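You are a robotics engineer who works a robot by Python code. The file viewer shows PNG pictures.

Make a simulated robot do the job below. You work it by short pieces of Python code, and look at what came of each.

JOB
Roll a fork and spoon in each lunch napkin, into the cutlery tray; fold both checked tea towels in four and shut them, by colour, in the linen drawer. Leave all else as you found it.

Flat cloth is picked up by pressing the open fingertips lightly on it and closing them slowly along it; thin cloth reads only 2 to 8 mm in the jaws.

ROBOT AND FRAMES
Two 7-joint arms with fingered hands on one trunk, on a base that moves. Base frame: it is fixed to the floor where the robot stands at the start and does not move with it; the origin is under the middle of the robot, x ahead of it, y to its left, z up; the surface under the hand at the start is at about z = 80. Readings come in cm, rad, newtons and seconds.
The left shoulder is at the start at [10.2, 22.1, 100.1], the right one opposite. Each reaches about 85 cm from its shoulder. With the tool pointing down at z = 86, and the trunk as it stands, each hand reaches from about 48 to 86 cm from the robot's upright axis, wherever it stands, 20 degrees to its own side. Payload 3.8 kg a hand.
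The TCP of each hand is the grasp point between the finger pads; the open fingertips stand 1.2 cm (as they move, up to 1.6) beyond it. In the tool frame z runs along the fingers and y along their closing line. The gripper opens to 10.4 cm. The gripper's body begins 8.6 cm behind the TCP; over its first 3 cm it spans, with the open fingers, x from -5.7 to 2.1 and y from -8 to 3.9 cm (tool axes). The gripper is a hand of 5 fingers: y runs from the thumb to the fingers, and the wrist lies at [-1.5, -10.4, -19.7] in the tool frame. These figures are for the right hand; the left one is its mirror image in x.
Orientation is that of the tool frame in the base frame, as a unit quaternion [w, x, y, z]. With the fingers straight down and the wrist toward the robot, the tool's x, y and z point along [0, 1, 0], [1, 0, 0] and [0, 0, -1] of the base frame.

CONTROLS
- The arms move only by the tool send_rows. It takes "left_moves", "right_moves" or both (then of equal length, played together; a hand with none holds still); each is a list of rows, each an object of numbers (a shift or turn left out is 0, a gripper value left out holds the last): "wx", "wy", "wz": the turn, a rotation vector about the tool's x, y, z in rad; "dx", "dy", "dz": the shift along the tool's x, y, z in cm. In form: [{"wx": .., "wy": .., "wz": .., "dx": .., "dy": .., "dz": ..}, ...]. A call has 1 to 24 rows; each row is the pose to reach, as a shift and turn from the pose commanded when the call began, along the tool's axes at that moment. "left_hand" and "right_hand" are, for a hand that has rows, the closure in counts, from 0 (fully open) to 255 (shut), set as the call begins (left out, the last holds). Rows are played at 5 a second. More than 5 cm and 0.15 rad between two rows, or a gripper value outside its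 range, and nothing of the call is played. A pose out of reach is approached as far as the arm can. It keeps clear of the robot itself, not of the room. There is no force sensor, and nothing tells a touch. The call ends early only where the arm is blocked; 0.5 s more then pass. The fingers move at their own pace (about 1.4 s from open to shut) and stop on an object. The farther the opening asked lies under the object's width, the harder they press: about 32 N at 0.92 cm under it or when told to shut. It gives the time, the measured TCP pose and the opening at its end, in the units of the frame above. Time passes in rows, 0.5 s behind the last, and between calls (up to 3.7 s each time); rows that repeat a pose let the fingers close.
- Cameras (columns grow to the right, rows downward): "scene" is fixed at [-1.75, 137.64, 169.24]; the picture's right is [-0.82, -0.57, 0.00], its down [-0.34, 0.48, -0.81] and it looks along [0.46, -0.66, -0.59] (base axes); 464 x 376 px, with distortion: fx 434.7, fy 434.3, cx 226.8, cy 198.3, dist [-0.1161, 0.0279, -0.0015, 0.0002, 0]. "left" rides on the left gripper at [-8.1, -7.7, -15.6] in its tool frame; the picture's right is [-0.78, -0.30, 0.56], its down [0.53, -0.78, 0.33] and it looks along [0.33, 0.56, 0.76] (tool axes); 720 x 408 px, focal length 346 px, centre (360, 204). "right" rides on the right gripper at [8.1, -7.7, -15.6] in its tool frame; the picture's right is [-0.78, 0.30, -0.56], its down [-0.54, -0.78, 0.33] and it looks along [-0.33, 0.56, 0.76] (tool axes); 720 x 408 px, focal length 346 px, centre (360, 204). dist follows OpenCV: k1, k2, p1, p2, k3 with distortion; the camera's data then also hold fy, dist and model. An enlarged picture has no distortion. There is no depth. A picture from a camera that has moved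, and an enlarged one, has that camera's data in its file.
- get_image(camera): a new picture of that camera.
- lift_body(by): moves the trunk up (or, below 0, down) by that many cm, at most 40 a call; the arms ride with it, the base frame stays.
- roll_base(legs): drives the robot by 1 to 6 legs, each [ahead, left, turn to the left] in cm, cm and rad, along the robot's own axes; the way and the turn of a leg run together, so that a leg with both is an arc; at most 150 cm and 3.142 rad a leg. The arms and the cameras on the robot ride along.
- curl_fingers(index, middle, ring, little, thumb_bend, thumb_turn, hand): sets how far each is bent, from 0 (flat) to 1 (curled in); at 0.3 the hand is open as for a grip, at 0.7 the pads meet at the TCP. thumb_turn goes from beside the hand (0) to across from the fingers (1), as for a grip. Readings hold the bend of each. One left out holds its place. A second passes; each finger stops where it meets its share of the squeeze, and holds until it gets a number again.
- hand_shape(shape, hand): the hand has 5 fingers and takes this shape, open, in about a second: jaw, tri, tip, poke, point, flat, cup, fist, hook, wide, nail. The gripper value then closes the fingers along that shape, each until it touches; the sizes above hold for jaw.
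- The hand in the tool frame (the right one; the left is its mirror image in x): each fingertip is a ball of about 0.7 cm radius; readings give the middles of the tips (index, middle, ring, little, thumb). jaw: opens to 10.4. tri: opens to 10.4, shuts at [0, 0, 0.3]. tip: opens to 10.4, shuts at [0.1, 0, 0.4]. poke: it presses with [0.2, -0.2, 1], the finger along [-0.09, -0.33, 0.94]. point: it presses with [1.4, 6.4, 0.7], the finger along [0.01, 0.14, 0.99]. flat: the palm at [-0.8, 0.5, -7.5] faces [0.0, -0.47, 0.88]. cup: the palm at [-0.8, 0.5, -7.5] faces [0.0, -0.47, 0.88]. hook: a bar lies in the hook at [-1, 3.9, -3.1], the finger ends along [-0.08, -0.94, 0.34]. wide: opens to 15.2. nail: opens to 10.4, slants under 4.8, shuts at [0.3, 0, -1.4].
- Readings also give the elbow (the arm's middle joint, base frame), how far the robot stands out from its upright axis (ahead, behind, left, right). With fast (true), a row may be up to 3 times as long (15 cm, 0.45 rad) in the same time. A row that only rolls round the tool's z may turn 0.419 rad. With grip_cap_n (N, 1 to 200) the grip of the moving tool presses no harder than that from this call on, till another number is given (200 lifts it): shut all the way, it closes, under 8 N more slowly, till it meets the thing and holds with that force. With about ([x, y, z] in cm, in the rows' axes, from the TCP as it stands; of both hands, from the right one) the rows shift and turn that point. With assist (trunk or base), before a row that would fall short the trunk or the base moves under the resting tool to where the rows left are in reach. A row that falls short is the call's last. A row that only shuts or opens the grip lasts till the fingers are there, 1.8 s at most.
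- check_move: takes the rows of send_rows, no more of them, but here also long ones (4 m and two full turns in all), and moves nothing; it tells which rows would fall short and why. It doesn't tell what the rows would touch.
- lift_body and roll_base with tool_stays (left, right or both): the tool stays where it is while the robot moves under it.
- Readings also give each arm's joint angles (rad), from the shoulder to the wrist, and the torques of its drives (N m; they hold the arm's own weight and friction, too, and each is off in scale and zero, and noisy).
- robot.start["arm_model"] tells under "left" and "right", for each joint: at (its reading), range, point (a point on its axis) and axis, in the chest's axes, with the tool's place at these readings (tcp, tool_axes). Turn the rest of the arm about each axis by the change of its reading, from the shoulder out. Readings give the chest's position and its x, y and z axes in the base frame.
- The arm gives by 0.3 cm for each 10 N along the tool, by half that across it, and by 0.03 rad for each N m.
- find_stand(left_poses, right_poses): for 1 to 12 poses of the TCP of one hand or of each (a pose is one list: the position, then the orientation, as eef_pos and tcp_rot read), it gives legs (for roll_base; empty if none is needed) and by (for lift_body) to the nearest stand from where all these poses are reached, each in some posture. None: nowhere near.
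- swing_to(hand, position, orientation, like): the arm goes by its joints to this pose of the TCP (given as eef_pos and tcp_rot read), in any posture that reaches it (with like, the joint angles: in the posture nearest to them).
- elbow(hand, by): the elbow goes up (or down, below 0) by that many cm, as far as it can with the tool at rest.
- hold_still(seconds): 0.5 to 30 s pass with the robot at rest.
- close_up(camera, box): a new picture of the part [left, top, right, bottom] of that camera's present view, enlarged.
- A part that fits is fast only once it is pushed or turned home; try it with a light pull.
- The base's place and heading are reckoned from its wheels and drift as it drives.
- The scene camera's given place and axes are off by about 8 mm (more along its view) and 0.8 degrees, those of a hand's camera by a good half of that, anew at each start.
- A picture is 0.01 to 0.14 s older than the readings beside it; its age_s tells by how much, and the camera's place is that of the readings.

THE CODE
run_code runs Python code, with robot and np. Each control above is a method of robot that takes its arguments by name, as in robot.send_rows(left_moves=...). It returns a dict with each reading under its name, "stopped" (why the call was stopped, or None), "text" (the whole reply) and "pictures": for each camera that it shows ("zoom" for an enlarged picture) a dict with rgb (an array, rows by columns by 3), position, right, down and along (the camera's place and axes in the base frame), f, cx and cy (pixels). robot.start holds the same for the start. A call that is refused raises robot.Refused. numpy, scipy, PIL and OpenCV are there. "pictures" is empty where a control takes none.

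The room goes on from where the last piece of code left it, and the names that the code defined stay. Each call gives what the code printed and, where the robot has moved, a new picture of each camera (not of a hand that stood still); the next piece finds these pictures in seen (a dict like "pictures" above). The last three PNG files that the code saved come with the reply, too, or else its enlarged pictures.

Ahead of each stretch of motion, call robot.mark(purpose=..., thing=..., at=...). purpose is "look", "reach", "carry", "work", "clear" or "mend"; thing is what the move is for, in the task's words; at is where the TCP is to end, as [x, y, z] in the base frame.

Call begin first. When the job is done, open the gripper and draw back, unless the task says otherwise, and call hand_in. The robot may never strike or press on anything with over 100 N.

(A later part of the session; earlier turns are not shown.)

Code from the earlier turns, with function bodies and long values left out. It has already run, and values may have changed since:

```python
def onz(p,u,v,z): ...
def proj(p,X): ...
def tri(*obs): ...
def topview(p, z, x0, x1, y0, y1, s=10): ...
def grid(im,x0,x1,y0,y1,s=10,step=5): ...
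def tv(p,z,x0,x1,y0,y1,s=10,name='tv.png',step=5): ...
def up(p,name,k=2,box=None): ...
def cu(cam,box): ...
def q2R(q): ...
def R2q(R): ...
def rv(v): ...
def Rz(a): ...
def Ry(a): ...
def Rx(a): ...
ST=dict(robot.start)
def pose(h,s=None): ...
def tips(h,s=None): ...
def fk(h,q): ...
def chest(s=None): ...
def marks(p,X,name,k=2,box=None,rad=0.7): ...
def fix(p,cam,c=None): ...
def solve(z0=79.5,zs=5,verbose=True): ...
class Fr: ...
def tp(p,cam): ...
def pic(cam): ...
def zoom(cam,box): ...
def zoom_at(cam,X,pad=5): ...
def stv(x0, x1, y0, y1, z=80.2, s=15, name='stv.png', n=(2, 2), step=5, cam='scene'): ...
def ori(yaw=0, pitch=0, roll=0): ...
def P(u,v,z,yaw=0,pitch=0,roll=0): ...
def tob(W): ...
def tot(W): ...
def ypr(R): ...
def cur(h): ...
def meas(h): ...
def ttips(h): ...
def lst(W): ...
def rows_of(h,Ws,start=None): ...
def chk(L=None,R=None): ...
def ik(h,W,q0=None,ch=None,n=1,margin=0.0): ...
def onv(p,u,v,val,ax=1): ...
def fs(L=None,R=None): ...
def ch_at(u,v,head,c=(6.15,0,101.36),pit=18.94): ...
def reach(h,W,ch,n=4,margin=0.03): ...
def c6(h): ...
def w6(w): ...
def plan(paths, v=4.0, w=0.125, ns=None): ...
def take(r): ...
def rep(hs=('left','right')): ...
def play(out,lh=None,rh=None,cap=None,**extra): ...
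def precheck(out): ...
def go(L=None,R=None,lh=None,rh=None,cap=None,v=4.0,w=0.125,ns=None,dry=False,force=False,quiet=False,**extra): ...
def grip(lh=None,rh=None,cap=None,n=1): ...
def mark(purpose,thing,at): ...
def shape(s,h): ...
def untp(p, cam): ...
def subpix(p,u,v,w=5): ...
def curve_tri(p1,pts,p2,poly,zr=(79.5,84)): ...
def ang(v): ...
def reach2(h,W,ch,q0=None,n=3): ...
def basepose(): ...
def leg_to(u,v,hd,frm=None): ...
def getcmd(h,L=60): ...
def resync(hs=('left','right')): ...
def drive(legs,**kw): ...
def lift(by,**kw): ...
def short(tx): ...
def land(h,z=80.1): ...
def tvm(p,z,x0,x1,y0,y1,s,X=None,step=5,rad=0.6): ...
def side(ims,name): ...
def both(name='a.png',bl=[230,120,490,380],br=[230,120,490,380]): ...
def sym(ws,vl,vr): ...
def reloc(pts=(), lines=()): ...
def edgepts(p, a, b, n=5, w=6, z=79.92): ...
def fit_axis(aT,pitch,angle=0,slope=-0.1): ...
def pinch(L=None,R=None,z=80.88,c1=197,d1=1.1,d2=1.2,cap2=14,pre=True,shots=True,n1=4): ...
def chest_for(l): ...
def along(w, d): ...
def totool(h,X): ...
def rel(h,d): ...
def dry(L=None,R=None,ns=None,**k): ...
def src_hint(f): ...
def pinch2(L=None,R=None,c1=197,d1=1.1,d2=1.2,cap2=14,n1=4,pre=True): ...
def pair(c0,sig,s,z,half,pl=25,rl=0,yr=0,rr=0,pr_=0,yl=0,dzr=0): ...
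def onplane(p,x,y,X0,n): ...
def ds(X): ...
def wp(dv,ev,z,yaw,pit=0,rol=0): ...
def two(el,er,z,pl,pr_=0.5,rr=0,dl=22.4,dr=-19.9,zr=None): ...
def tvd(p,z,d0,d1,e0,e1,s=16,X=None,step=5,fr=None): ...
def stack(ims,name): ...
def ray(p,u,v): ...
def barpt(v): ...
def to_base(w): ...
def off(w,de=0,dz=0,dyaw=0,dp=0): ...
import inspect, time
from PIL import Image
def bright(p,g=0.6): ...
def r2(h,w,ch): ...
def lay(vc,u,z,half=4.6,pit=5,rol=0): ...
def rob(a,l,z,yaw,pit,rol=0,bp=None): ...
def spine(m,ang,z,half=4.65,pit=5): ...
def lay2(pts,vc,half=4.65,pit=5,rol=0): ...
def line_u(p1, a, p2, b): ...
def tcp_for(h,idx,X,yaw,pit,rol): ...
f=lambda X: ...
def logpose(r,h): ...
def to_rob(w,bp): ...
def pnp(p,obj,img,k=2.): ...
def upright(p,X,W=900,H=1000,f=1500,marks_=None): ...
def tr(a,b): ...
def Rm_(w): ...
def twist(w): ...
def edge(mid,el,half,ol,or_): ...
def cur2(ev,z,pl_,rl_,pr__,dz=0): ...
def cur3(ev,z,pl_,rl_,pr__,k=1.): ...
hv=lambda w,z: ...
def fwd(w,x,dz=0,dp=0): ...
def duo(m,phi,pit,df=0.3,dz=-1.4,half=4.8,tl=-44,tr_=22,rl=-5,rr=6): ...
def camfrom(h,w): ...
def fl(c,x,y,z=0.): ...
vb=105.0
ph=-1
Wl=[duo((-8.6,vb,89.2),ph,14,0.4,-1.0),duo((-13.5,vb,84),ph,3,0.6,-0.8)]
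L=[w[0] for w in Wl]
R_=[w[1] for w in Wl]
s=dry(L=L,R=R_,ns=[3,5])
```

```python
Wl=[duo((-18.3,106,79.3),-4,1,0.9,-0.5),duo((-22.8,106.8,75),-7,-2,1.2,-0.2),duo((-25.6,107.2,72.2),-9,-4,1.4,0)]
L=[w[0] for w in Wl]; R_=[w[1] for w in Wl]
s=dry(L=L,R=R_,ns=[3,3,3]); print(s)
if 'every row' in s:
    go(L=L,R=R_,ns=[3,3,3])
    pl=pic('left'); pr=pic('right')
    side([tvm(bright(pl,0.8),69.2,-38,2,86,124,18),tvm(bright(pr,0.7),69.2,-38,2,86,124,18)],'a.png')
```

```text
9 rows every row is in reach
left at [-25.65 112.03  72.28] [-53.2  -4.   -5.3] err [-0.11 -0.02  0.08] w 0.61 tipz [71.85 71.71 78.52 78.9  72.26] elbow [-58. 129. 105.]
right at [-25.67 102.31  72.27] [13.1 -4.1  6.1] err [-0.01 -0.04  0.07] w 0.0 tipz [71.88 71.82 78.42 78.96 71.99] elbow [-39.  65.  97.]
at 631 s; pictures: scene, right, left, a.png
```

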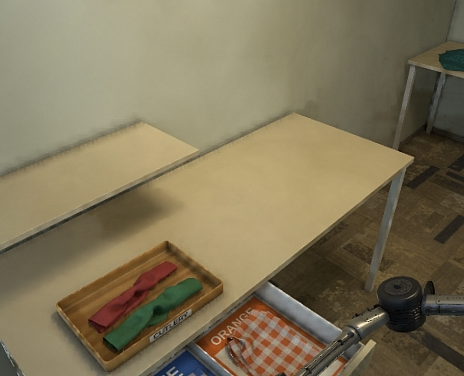

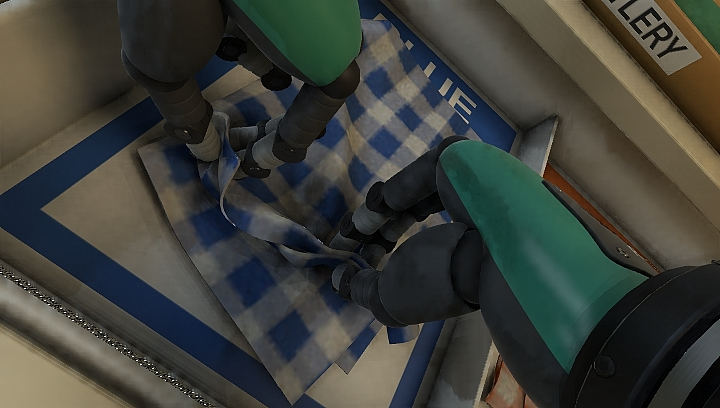

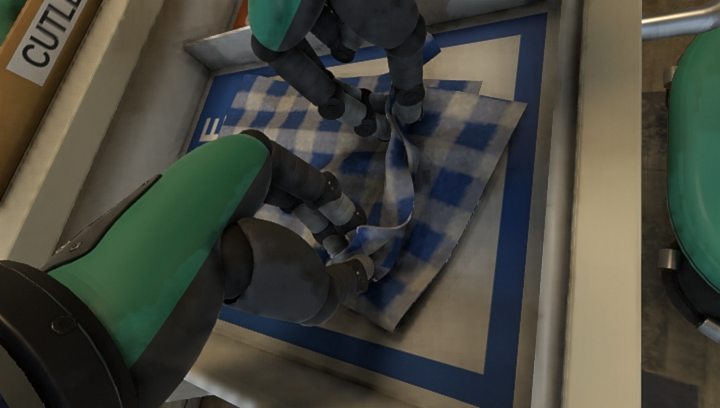

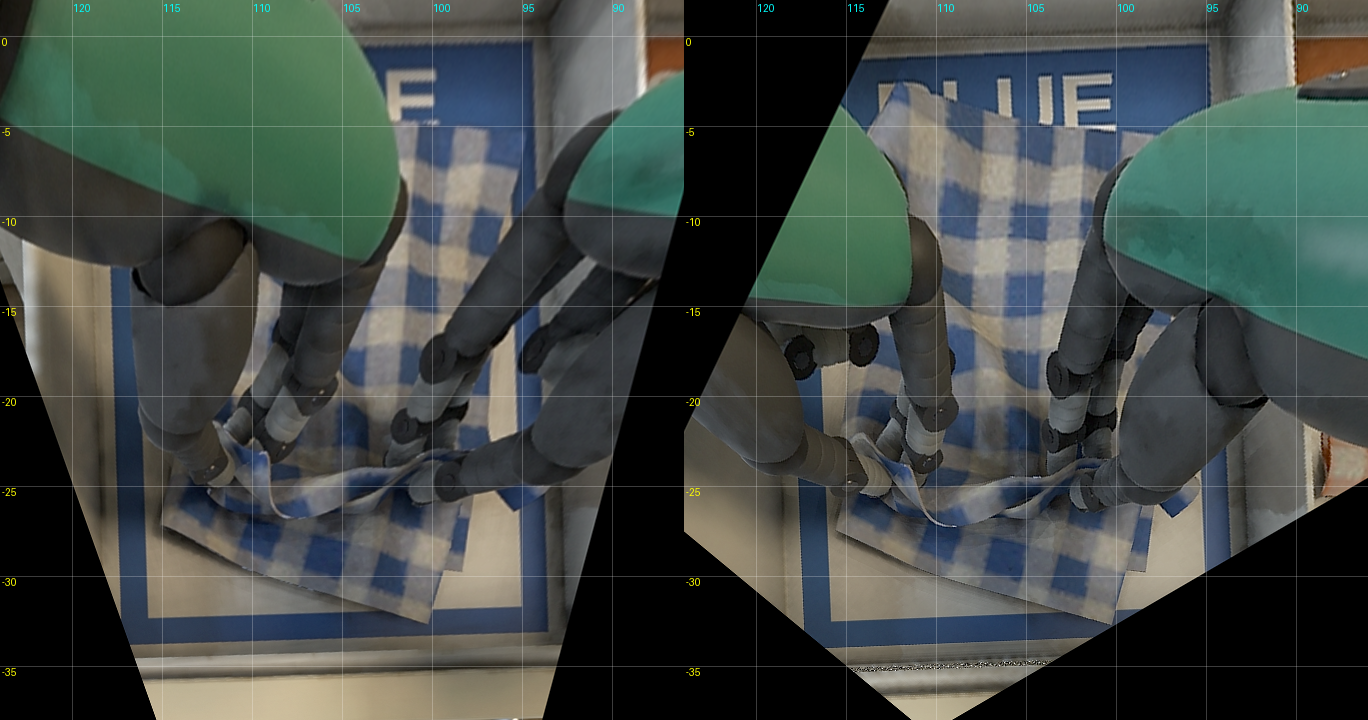

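```python
L=[(-25.7,112.3,71.5,-56,-5,-5)]; R_=[(-27.4,102.8,71.4,7,-8,6)]
L2=[(-25.7,112.3,71.6,-56,-5,-5),(-25.6,112.3,74.5,-56,-4,-5),(-24,113,82,-56,0,-5),(-23,114,88,-56,2,-5)]
R2=[(-27.4,102.8,71.5,7,-8,6),(-27.2,102.8,74.5,8,-7,6),(-25,101,82,14,-2,6),(-23,98,88,20,2,6)]
s=dry(L=L+L2,R=R_+R2,ns=[3,3,2,2,2]); print(s)
if 'every row' in s:
    go(L=L,R=R_,ns=[3])
    mark('clear','blue tea towel',L2[-1][:3])
    go(L=L2,R=R2,lh=185,rh=185,ns=[3,2,3,3])
    pl=pic('left'); pr=pic('right')
    side([tvm(bright(pl,0.8),69.2,-38,2,86,124,18),tvm(bright(pr,0.7),69.2,-38,2,86,124,18)],'a.png')
```

```text
12 rows every row is in reach
left at [-25.91 112.34  71.47] [-55.9  -4.9  -5.3] err [-0.21  0.04 -0.03] w 0.61 tipz [71.03 70.89 77.71 78.09 71.41] elbow [-57. 129. 105.]
right at [-27.45 102.76  71.31] [ 7.  -7.9  5.9] err [-0.05 -0.04 -0.09] w 0.0 tipz [70.8  70.82 77.46 78.01 71.09] elbow [-40.  66.  96.]
left at [-23.13 114.07  87.99] [-56.1   2.2  -5.1] err [-0.13  0.07 -0.01] w 3.03 tipz [87.63 87.57 93.4  93.8  87.59] elbow [-59. 130. 108.]
right at [-22.96  98.07  88.07] [19.8  2.1  6. ] err [0.04 0.07 0.07] w 2.93 tipz [87.87 87.63 93.3  93.88 87.7 ] elbow [-36.  58. 105.]
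at 635 s; pictures: scene, right, left, a.png
```

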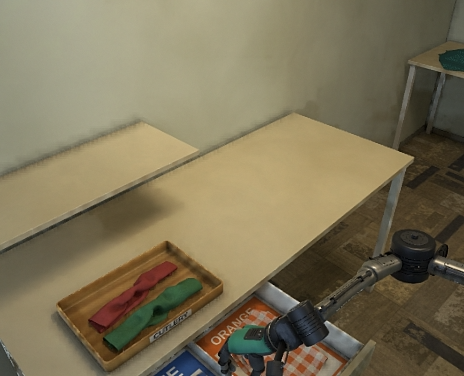

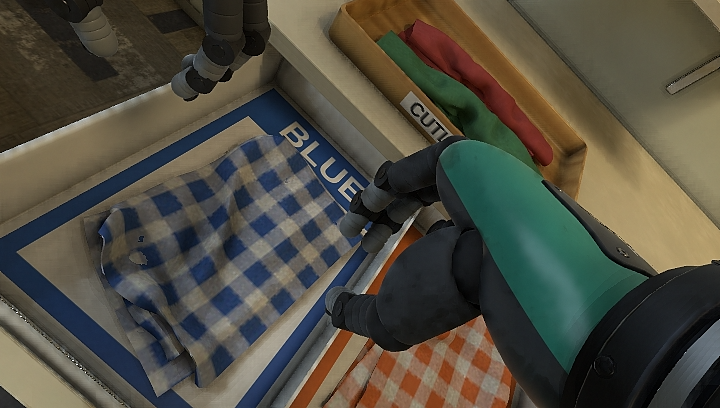

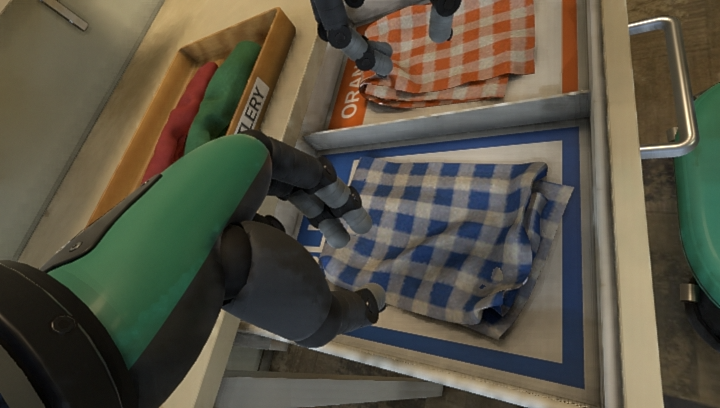

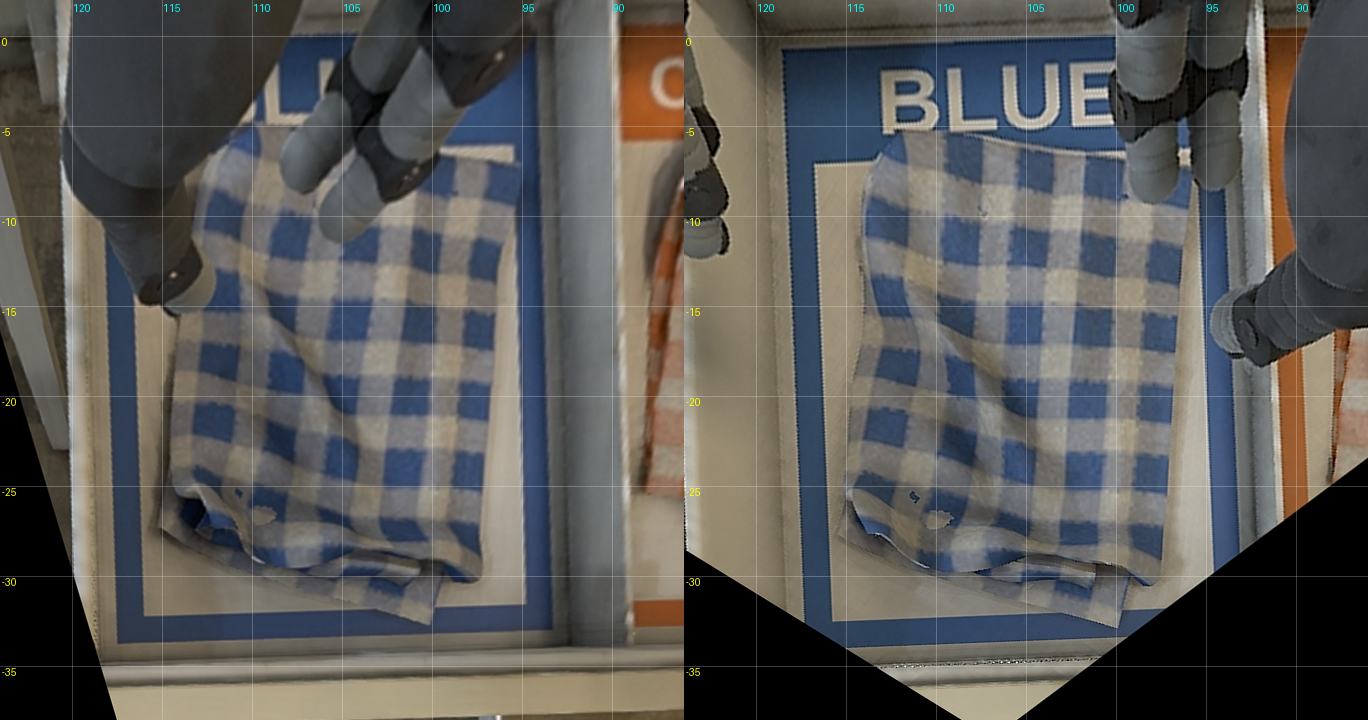

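```python
zl=zoom('left',[420,140,620,360]); up(bright(zl,0.7),'a.png',2)
zr=zoom('right',[50,180,290,408]); up(bright(zr,0.55),'b.png',2)
zo=zoom('left',[330,0,600,130]); up(bright(zo,0.7),'c.png',2)
```

```text
at 635 s; pictures: a.png, b.png, c.png
```

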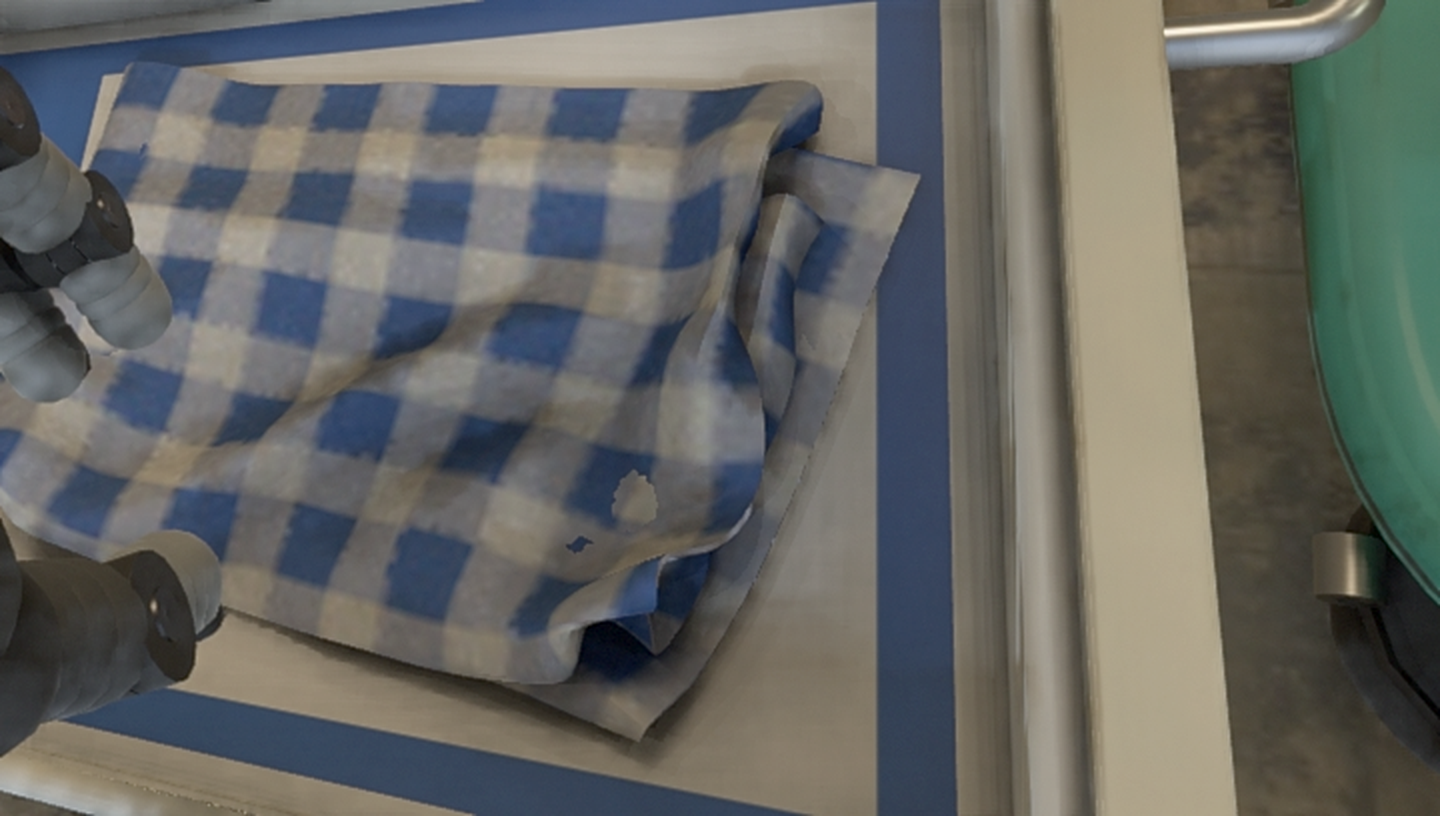

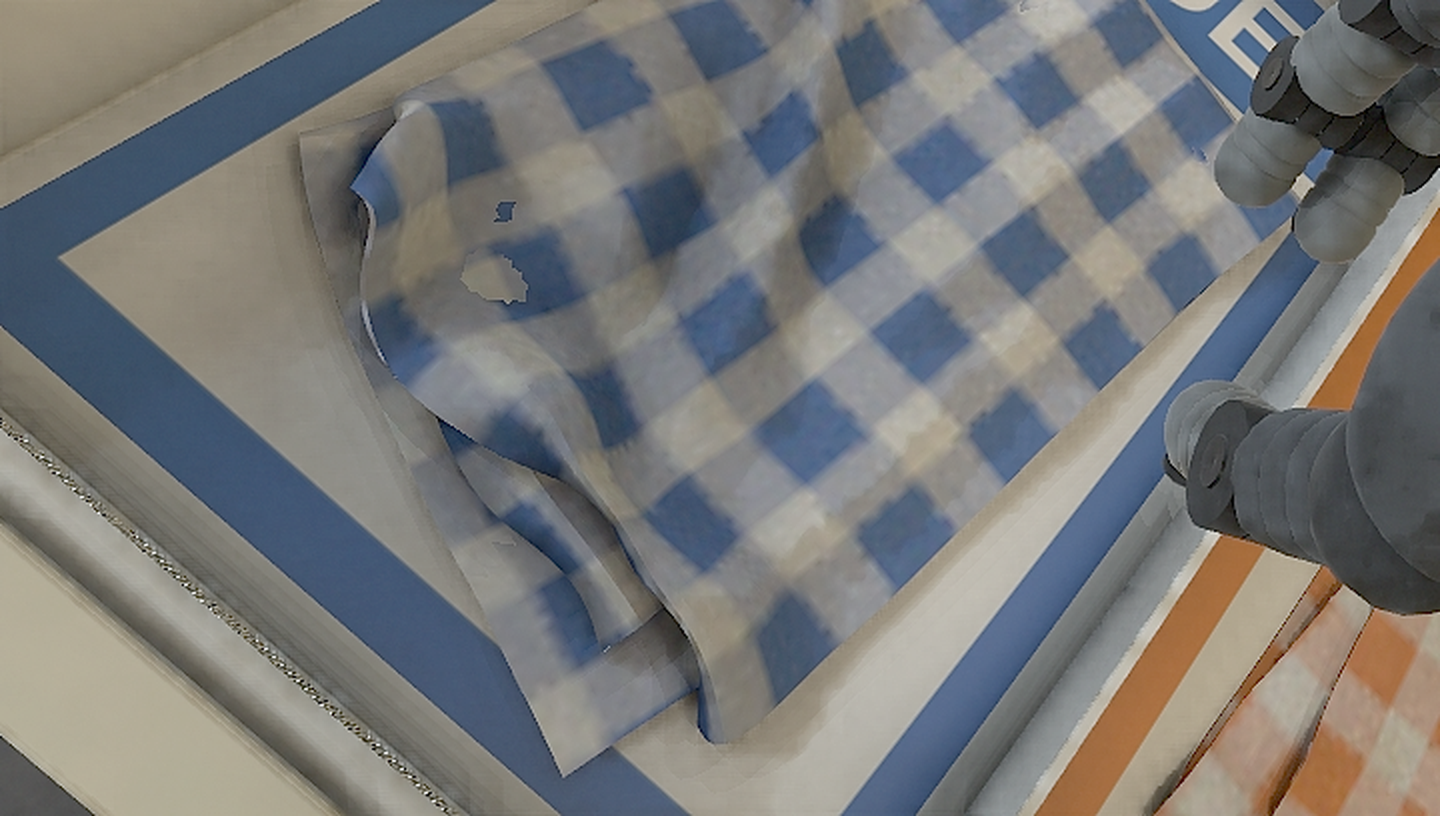

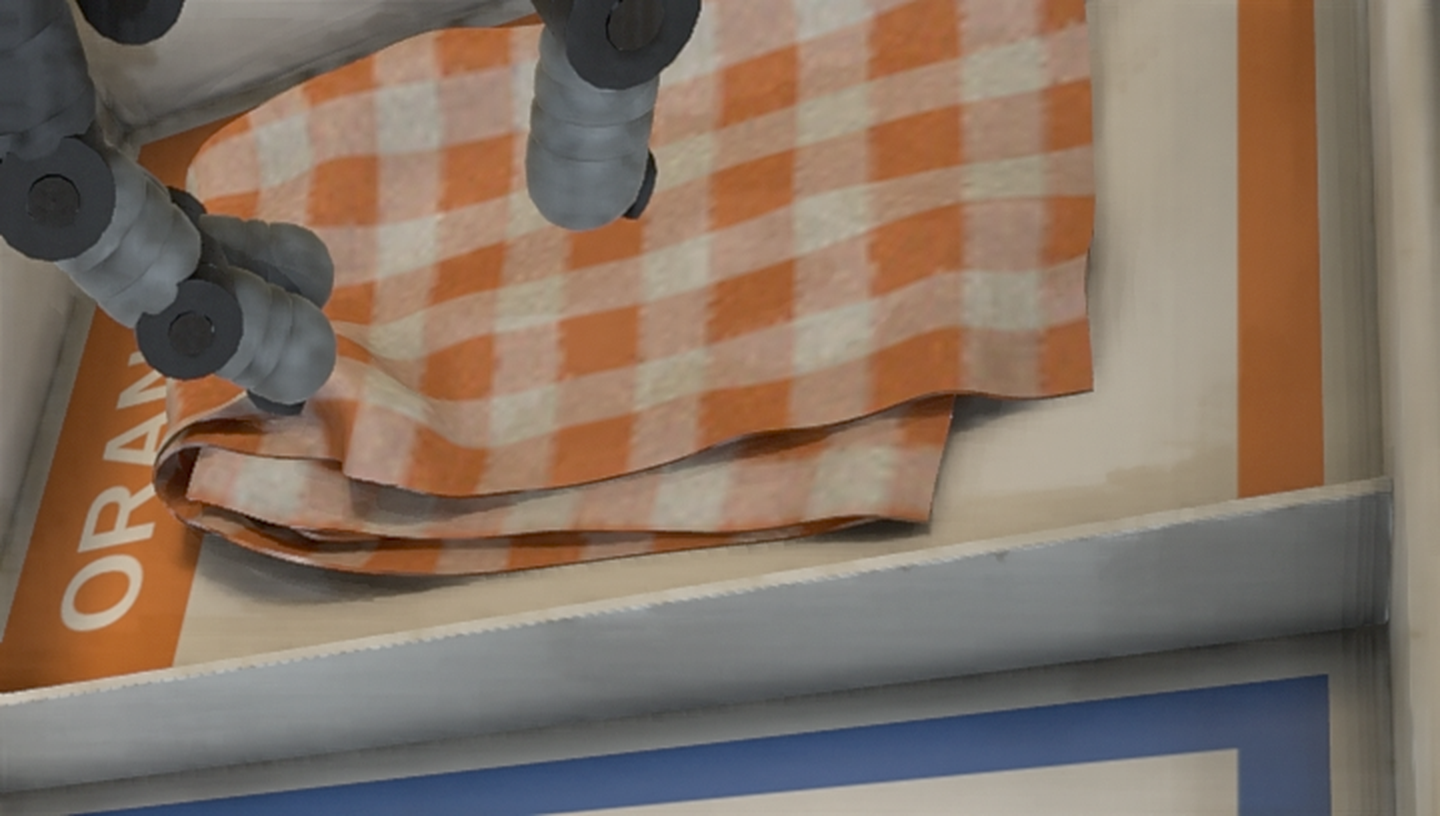

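```python
pl=pic('left'); pr=pic('right')
zf=zoom('left',[560,120,720,400]); up(bright(zf,0.8),'a.png',2)
ze=zoom('left',[170,90,340,400]); up(bright(ze,0.8),'b.png',2)
print('front outer',[onz(pl,*q,76.8) for q in ((629,10),(645,220),(660,395))])
print('front inner',[onz(pl,*q,76.8) for q in ((601,10),(612,220),(622,395))])
print('bar',[onz(pl,*q,71.9) for q in ((672,50),(690,120),(660,152))])
print('edge',[onz(pr,*q,79.9) for q in ((262,5),(330,70),(420,165))])
for a,b,nm in (((657,562),(352,190),'left flap'),((818,100),(712,742),'open corner'),((920,176),(563,776),'lower corner')):
    print(nm,tri((zl,a[0]/2,a[1]/2),(zr,b[0]/2,b[1]/2)))
```

```text
front outer [array([-36.55,  87.26,  76.8 ]), array([-36.95, 106.37,  76.8 ]), array([-37.24, 116.76,  76.8 ])]
front inner [array([-34.61,  86.49,  76.8 ]), array([-35.19, 106.44,  76.8 ]), array([-35.55, 117.24,  76.8 ])]
bar [array([-40.01,  87.94,  71.9 ]), array([-40.7 ,  95.55,  71.9 ]), array([-38.72,  98.4 ,  71.9 ])]
edge [array([ -3.48, 122.01,  79.9 ]), array([ -2.65, 112.23,  79.9 ]), array([-2.58, 97.78, 79.9 ])]
left flap (array([-28.36, 111.86,  74.25]), [0.12, 0.12])
open corner (array([-30.46,  97.99,  69.41]), [0.1, 0.1])
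lower corner (array([-32.81,  99.86,  68.48]), [0.07, 0.07])
at 635 s; pictures: a.png, b.png
```

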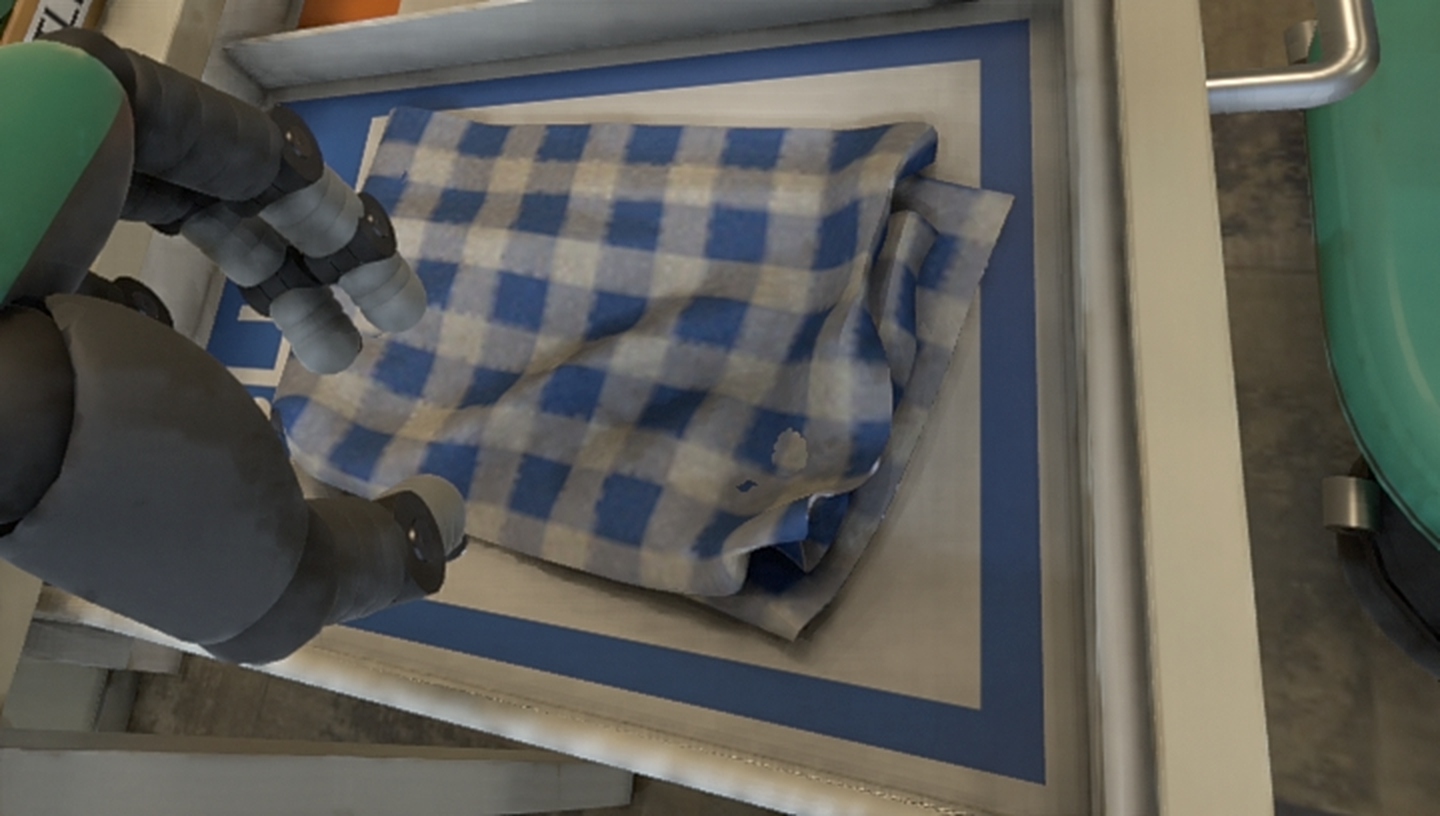

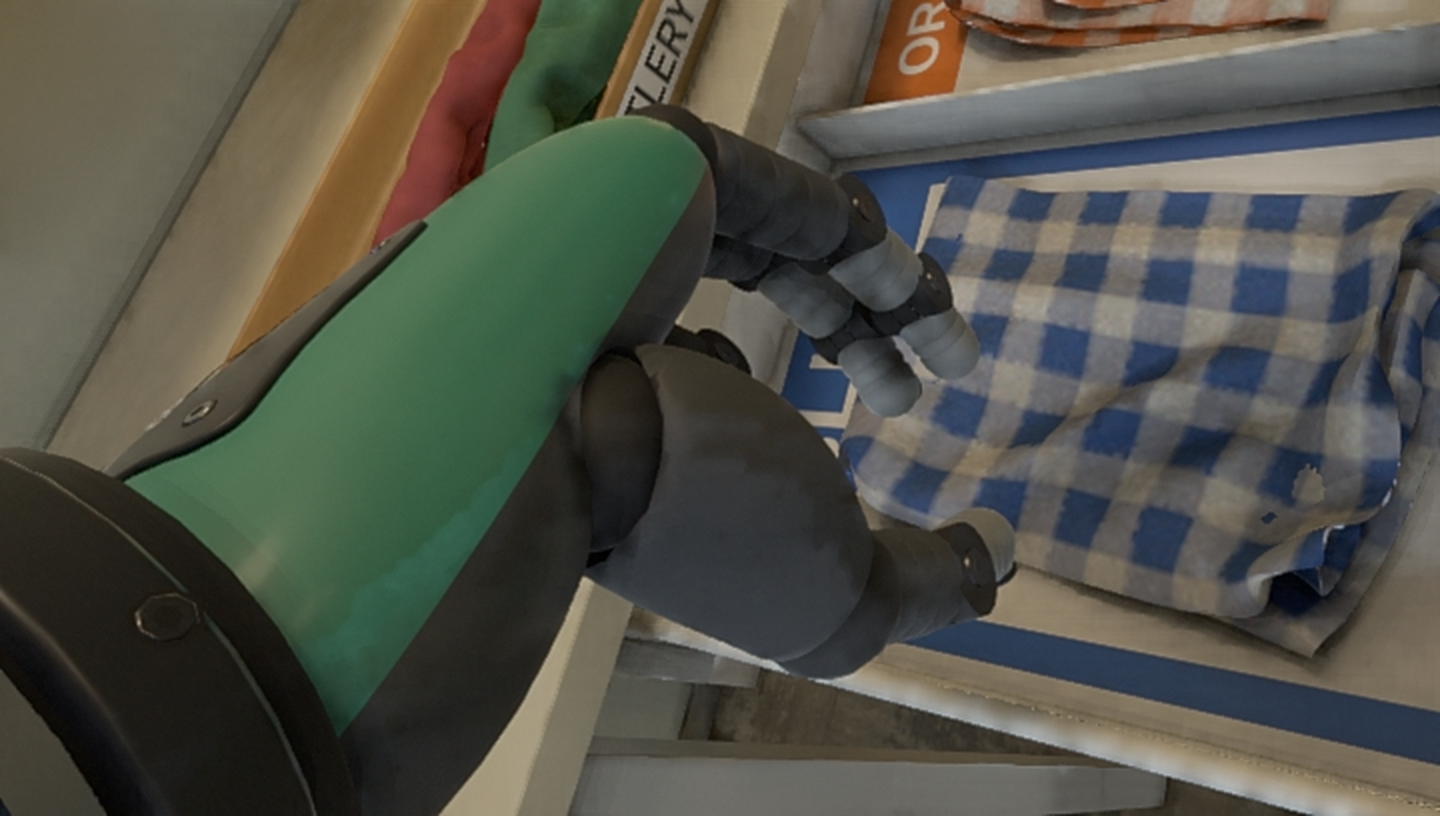

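```python
for a,b,nm in (((635,495),(497,277),'patch'),((578,544),(505,211),'patch2'),((748,512),(370,335),'edge hl'),((657,610),(352,190),'flap tip b'),((657,562),(372,207),'kink'),((572,635),(408,108),'fold top'),((640,741),(300,134),'lower fold corner'),((735,325),(557,477),'arch mid'),((790,196),(632,630),'inner arch'),((147,150),(1197,155),'spine')):
    r=tri((zl,a[0]/2,a[1]/2),(zr,b[0]/2,b[1]/2)); print(nm,np.round(r[0],1),r[1])
```

```text
patch [-27.  109.6  70.4] [0.07, 0.07]
patch2 [-25.7 110.9  70. ] [0.11, 0.11]
edge hl [-29.7 109.9  71.3] [0.09, 0.09]
flap tip b [-28.1 112.6  72.2] [0.1, 0.1]
kink [-28.2 111.7  73.2] [0.11, 0.11]
fold top [-26.2 113.5  72.4] [0.01, 0.01]
lower fold corner [-27.6 115.3  69.7] [0.14, 0.14]
arch mid [-29.  104.9  70.4] [0.11, 0.11]
inner arch [-30.  101.2  70.1] [0.13, 0.13]
spine [-10.   99.6  70.7] [0.01, 0.01]
at 635 s; pictures: none, as the robot has not moved
```

```python
print(basepose())
```

```text
(np.float64(-72.17499865969421), np.float64(78.69184086641025), np.float64(0.6770017258329979))
at 635 s; pictures: none, as the robot has not moved
```

```python
pl=pic('left');pr=pic('right');ps=pic('scene')
print(ST.keys() if hasattr(ST,'keys') else ST)
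stack([Image.fromarray(bright(pl,0.7)['rgb']).resize((1080,612),Image.LANCZOS),Image.fromarray(bright(pr,0.7)['rgb']).resize((1080,612),Image.LANCZOS)],'a.png')
up(bright(ps,0.8),'b.png',2.5)
rep(['left','right'])
```

```text
dict_keys(['stopped', 'text', 't', 'left_eef_pos', 'left_tcp_rot', 'left_gripper_width', 'left_shape', 'left_bend', 'left_fingertips', 'left_joint angles', 'left_joint torques', 'left_elbow', 'right_eef_pos', 'right_tcp_rot', 'right_gripper_width', 'right_shape', 'right_bend', 'right_fingertips', 'right_joint angles', 'right_joint torques', 'right_elbow', 'trunk travel left (down, up)', 'robot x, y, heading', 'stands out', 'chest position', 'chest axes', 'pictures', 'arm_model', "right joints allow a turn about the tool's z of", "left joints allow a turn about the tool's z of", 'cut short', 'stopped in leg 2'])
left at [-23.13 114.07  87.99] [-56.1   2.2  -5.1] err [-0.13  0.07 -0.01] w 3.03 tipz [87.63 87.57 93.4  93.8  87.59] elbow [-59. 130. 108.]
right at [-22.96  98.07  88.07] [19.8  2.1  6. ] err [0.04 0.07 0.07] w 2.93 tipz [87.87 87.63 93.3  93.88 87.7 ] elbow [-36.  58. 105.]
at 635 s; pictures: a.png, b.png
```

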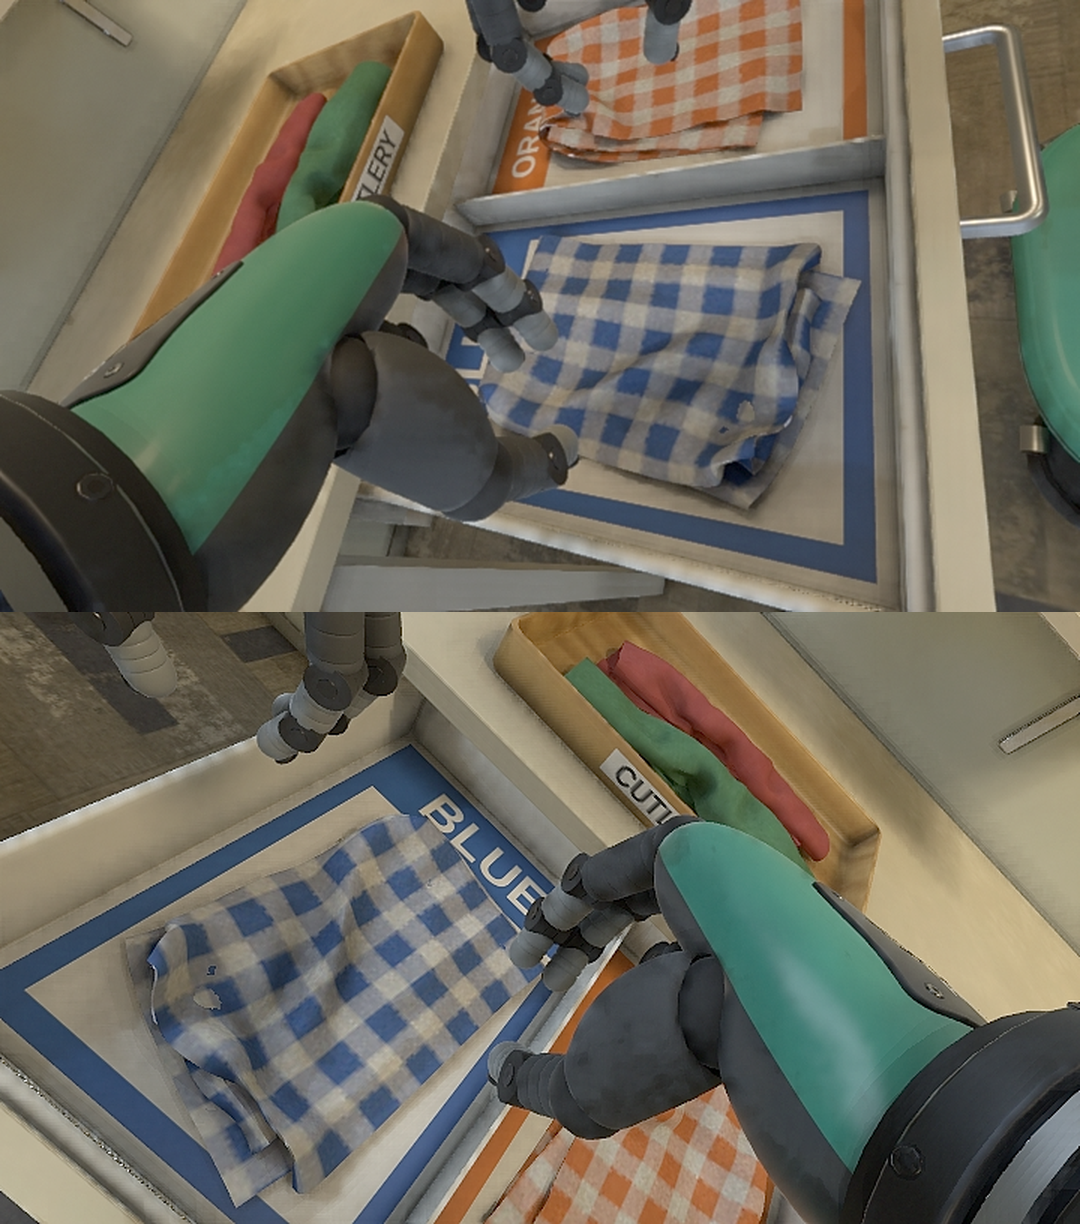

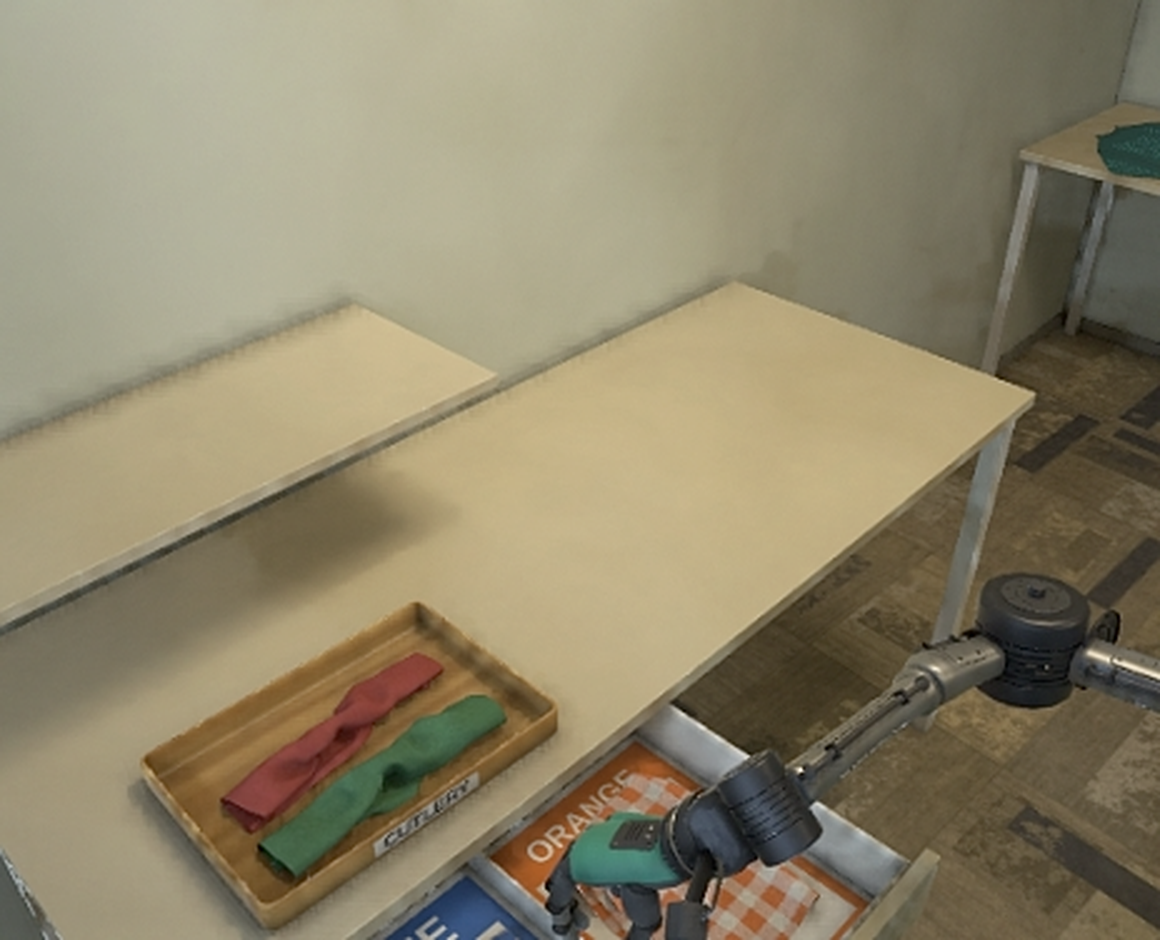

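```python
zl=zoom('left',(430,140,610,360)); zr=zoom('right',(50,180,250,408))
print(zl['rgb'].shape,zr['rgb'].shape)
A=Image.fromarray(bright(zl,0.7)['rgb']);B=Image.fromarray(bright(zr,0.7)['rgb'])
A=A.resize((int(A.width*800/A.height),800),Image.LANCZOS);B=B.resize((int(B.width*800/B.height),800),Image.LANCZOS)
side([A,B],'a.png')
side([tvm(bright(pl,0.7),70,-38,-2,90,122,20),tvm(bright(pr,0.7),70,-38,-2,90,122,20)],'b.png')
```

```text
(408, 720, 3) (408, 720, 3)
at 635 s; pictures: b.png
```

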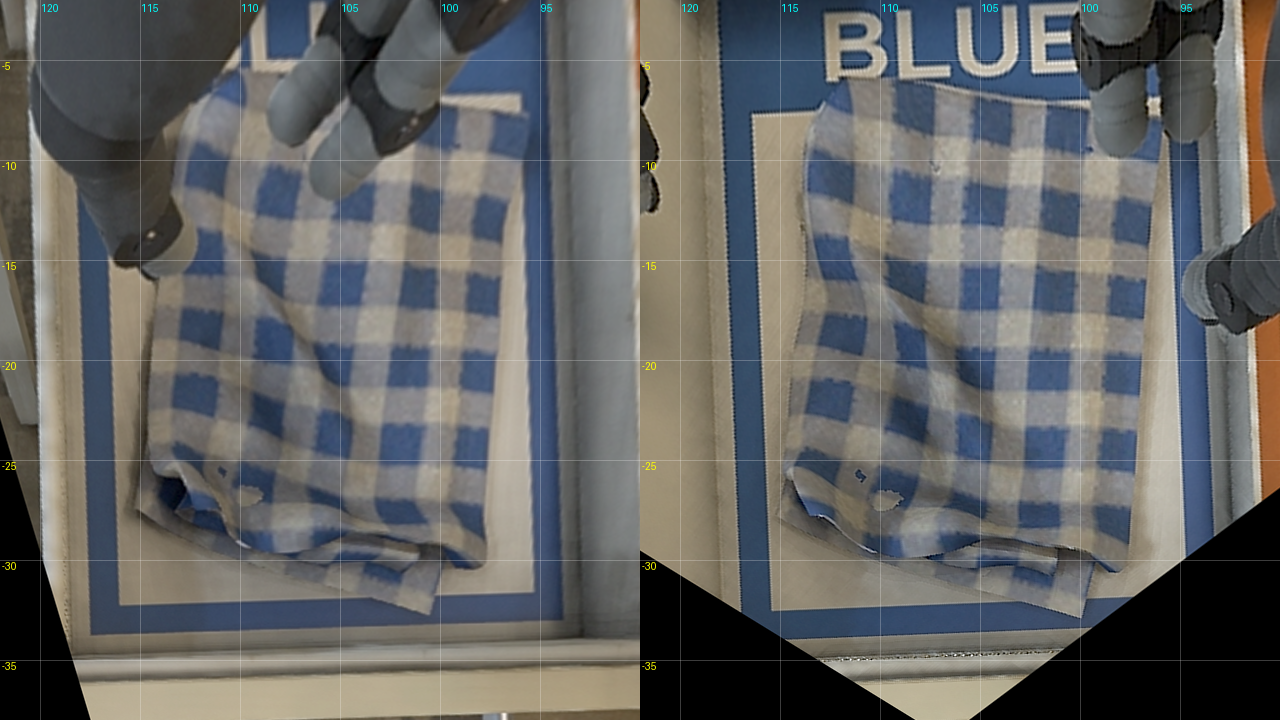

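View a.png

```text
The path a.png is not an absolute path, it should start with `/`. Maybe you meant /a.png?
```

```python
A=Image.fromarray(bright(zl,0.7)['rgb']).resize((1080,612),Image.LANCZOS);B=Image.fromarray(bright(zr,0.7)['rgb']).resize((1080,612),Image.LANCZOS)
stack([A,B],'c.png')
```

```text
at 635 s; pictures: c.png
```

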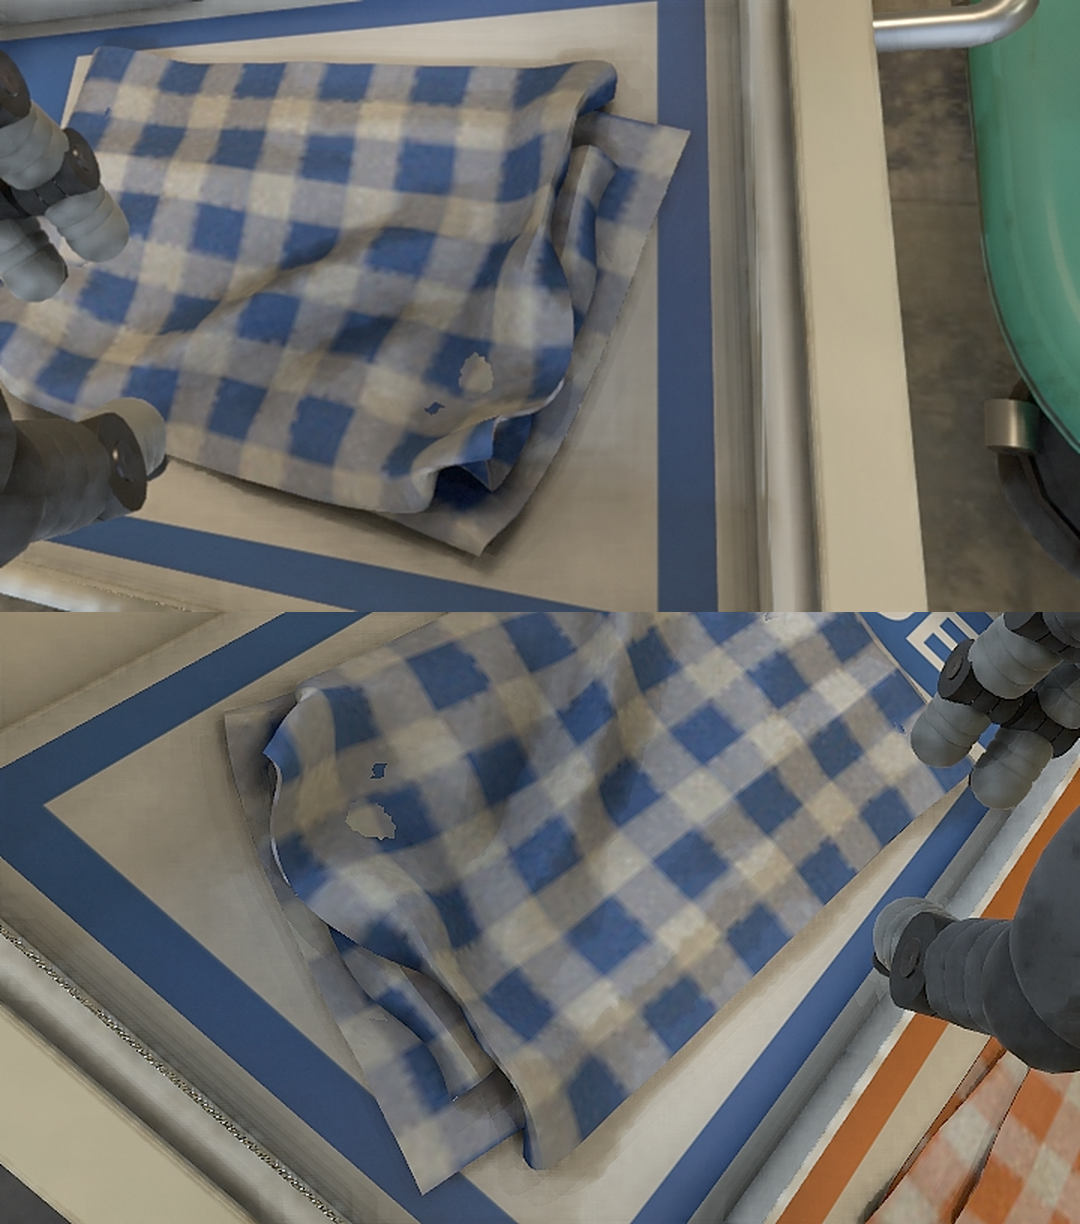

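```python
k=1.5
for nm,a,b in [('hole',(476,373),(371,208)),('spot',(434,408),(379,159)),('tip',(493,420),(264,140)),('knee',(418,478),(303,80)),('low corner',(483,555),(226,102)),('low r',(690,131),(423,581)),('ridge',(570,360),(283,262))]:
    print(nm,*[np.round(x,1) for x in tri((zl,a[0]/k,a[1]/k),(zr,b[0]/k,b[1]/k))])
Lw=[(-23.3,110.3,76,-50,2,-3),(-24.8,110.0,71.9,-50,2,-3),(-30.0,112.8,71.2,-50,2,-3),(-31,113,78,-47,3,-3),(-33,113,87,-42,6,-2)]
print(dry(L=Lw,ns=[4,3,6,3,3]))
```

```text
hole [-27.  109.6  70.3] [0.1 0.1]
spot [-25.7 110.9  70. ] [0.1 0.1]
tip [-28.4 111.9  74.4] [0.1 0.1]
knee [-26.1 113.6  72.4] [0.2 0.2]
low corner [-27.6 115.2  69.7] [0.1 0.1]
low r [-32.8  99.9  68.6] [0.1 0.1]
ridge [-29.9 109.3  72.2] [0. 0.]
19 rows every row is in reach
at 635 s; pictures: scene
```

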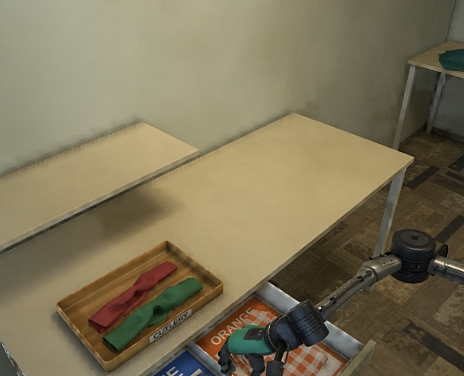

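```python
Lw=[(-23.3,110.0,76,-56,2,-3),(-24.8,109.8,72.0,-56,2,-3),(-30.0,112.8,71.2,-56,2,-3),(-30.5,113,78,-52,3,-3),(-33,113,87,-44,6,-2)]
s=dry(L=Lw,ns=[4,3,7,3,3]);print(s)
if 'every row' in s:
    mark('work','blue tea towel',(-33,113,87))
    r=go(L=Lw,ns=[4,3,7,3,3],lh=255,cap=14)
    print(r['stopped'])
    pl=pic('left');pr=pic('right')
    zr=zoom('right',(50,180,250,408))
    stack([Image.fromarray(bright(pl,0.7)['rgb']).resize((1080,612),Image.LANCZOS),Image.fromarray(bright(zr,0.7)['rgb']).resize((1080,612),Image.LANCZOS)],'a.png')
    side([tvm(bright(pl,0.7),70,-38,-2,90,122,20),tvm(bright(pr,0.7),70,-38,-2,90,122,20)],'b.png')
```

```text
20 rows every row is in reach
left at [-33.19 113.38  87.28] [-43.9   6.   -1.9] err [-0.19  0.38  0.28] w 0.02 tipz [86.9  86.9  93.52 94.08 87.07] elbow [-73. 129. 111.]
None
at 640 s; pictures: scene, left, a.png, b.png
```

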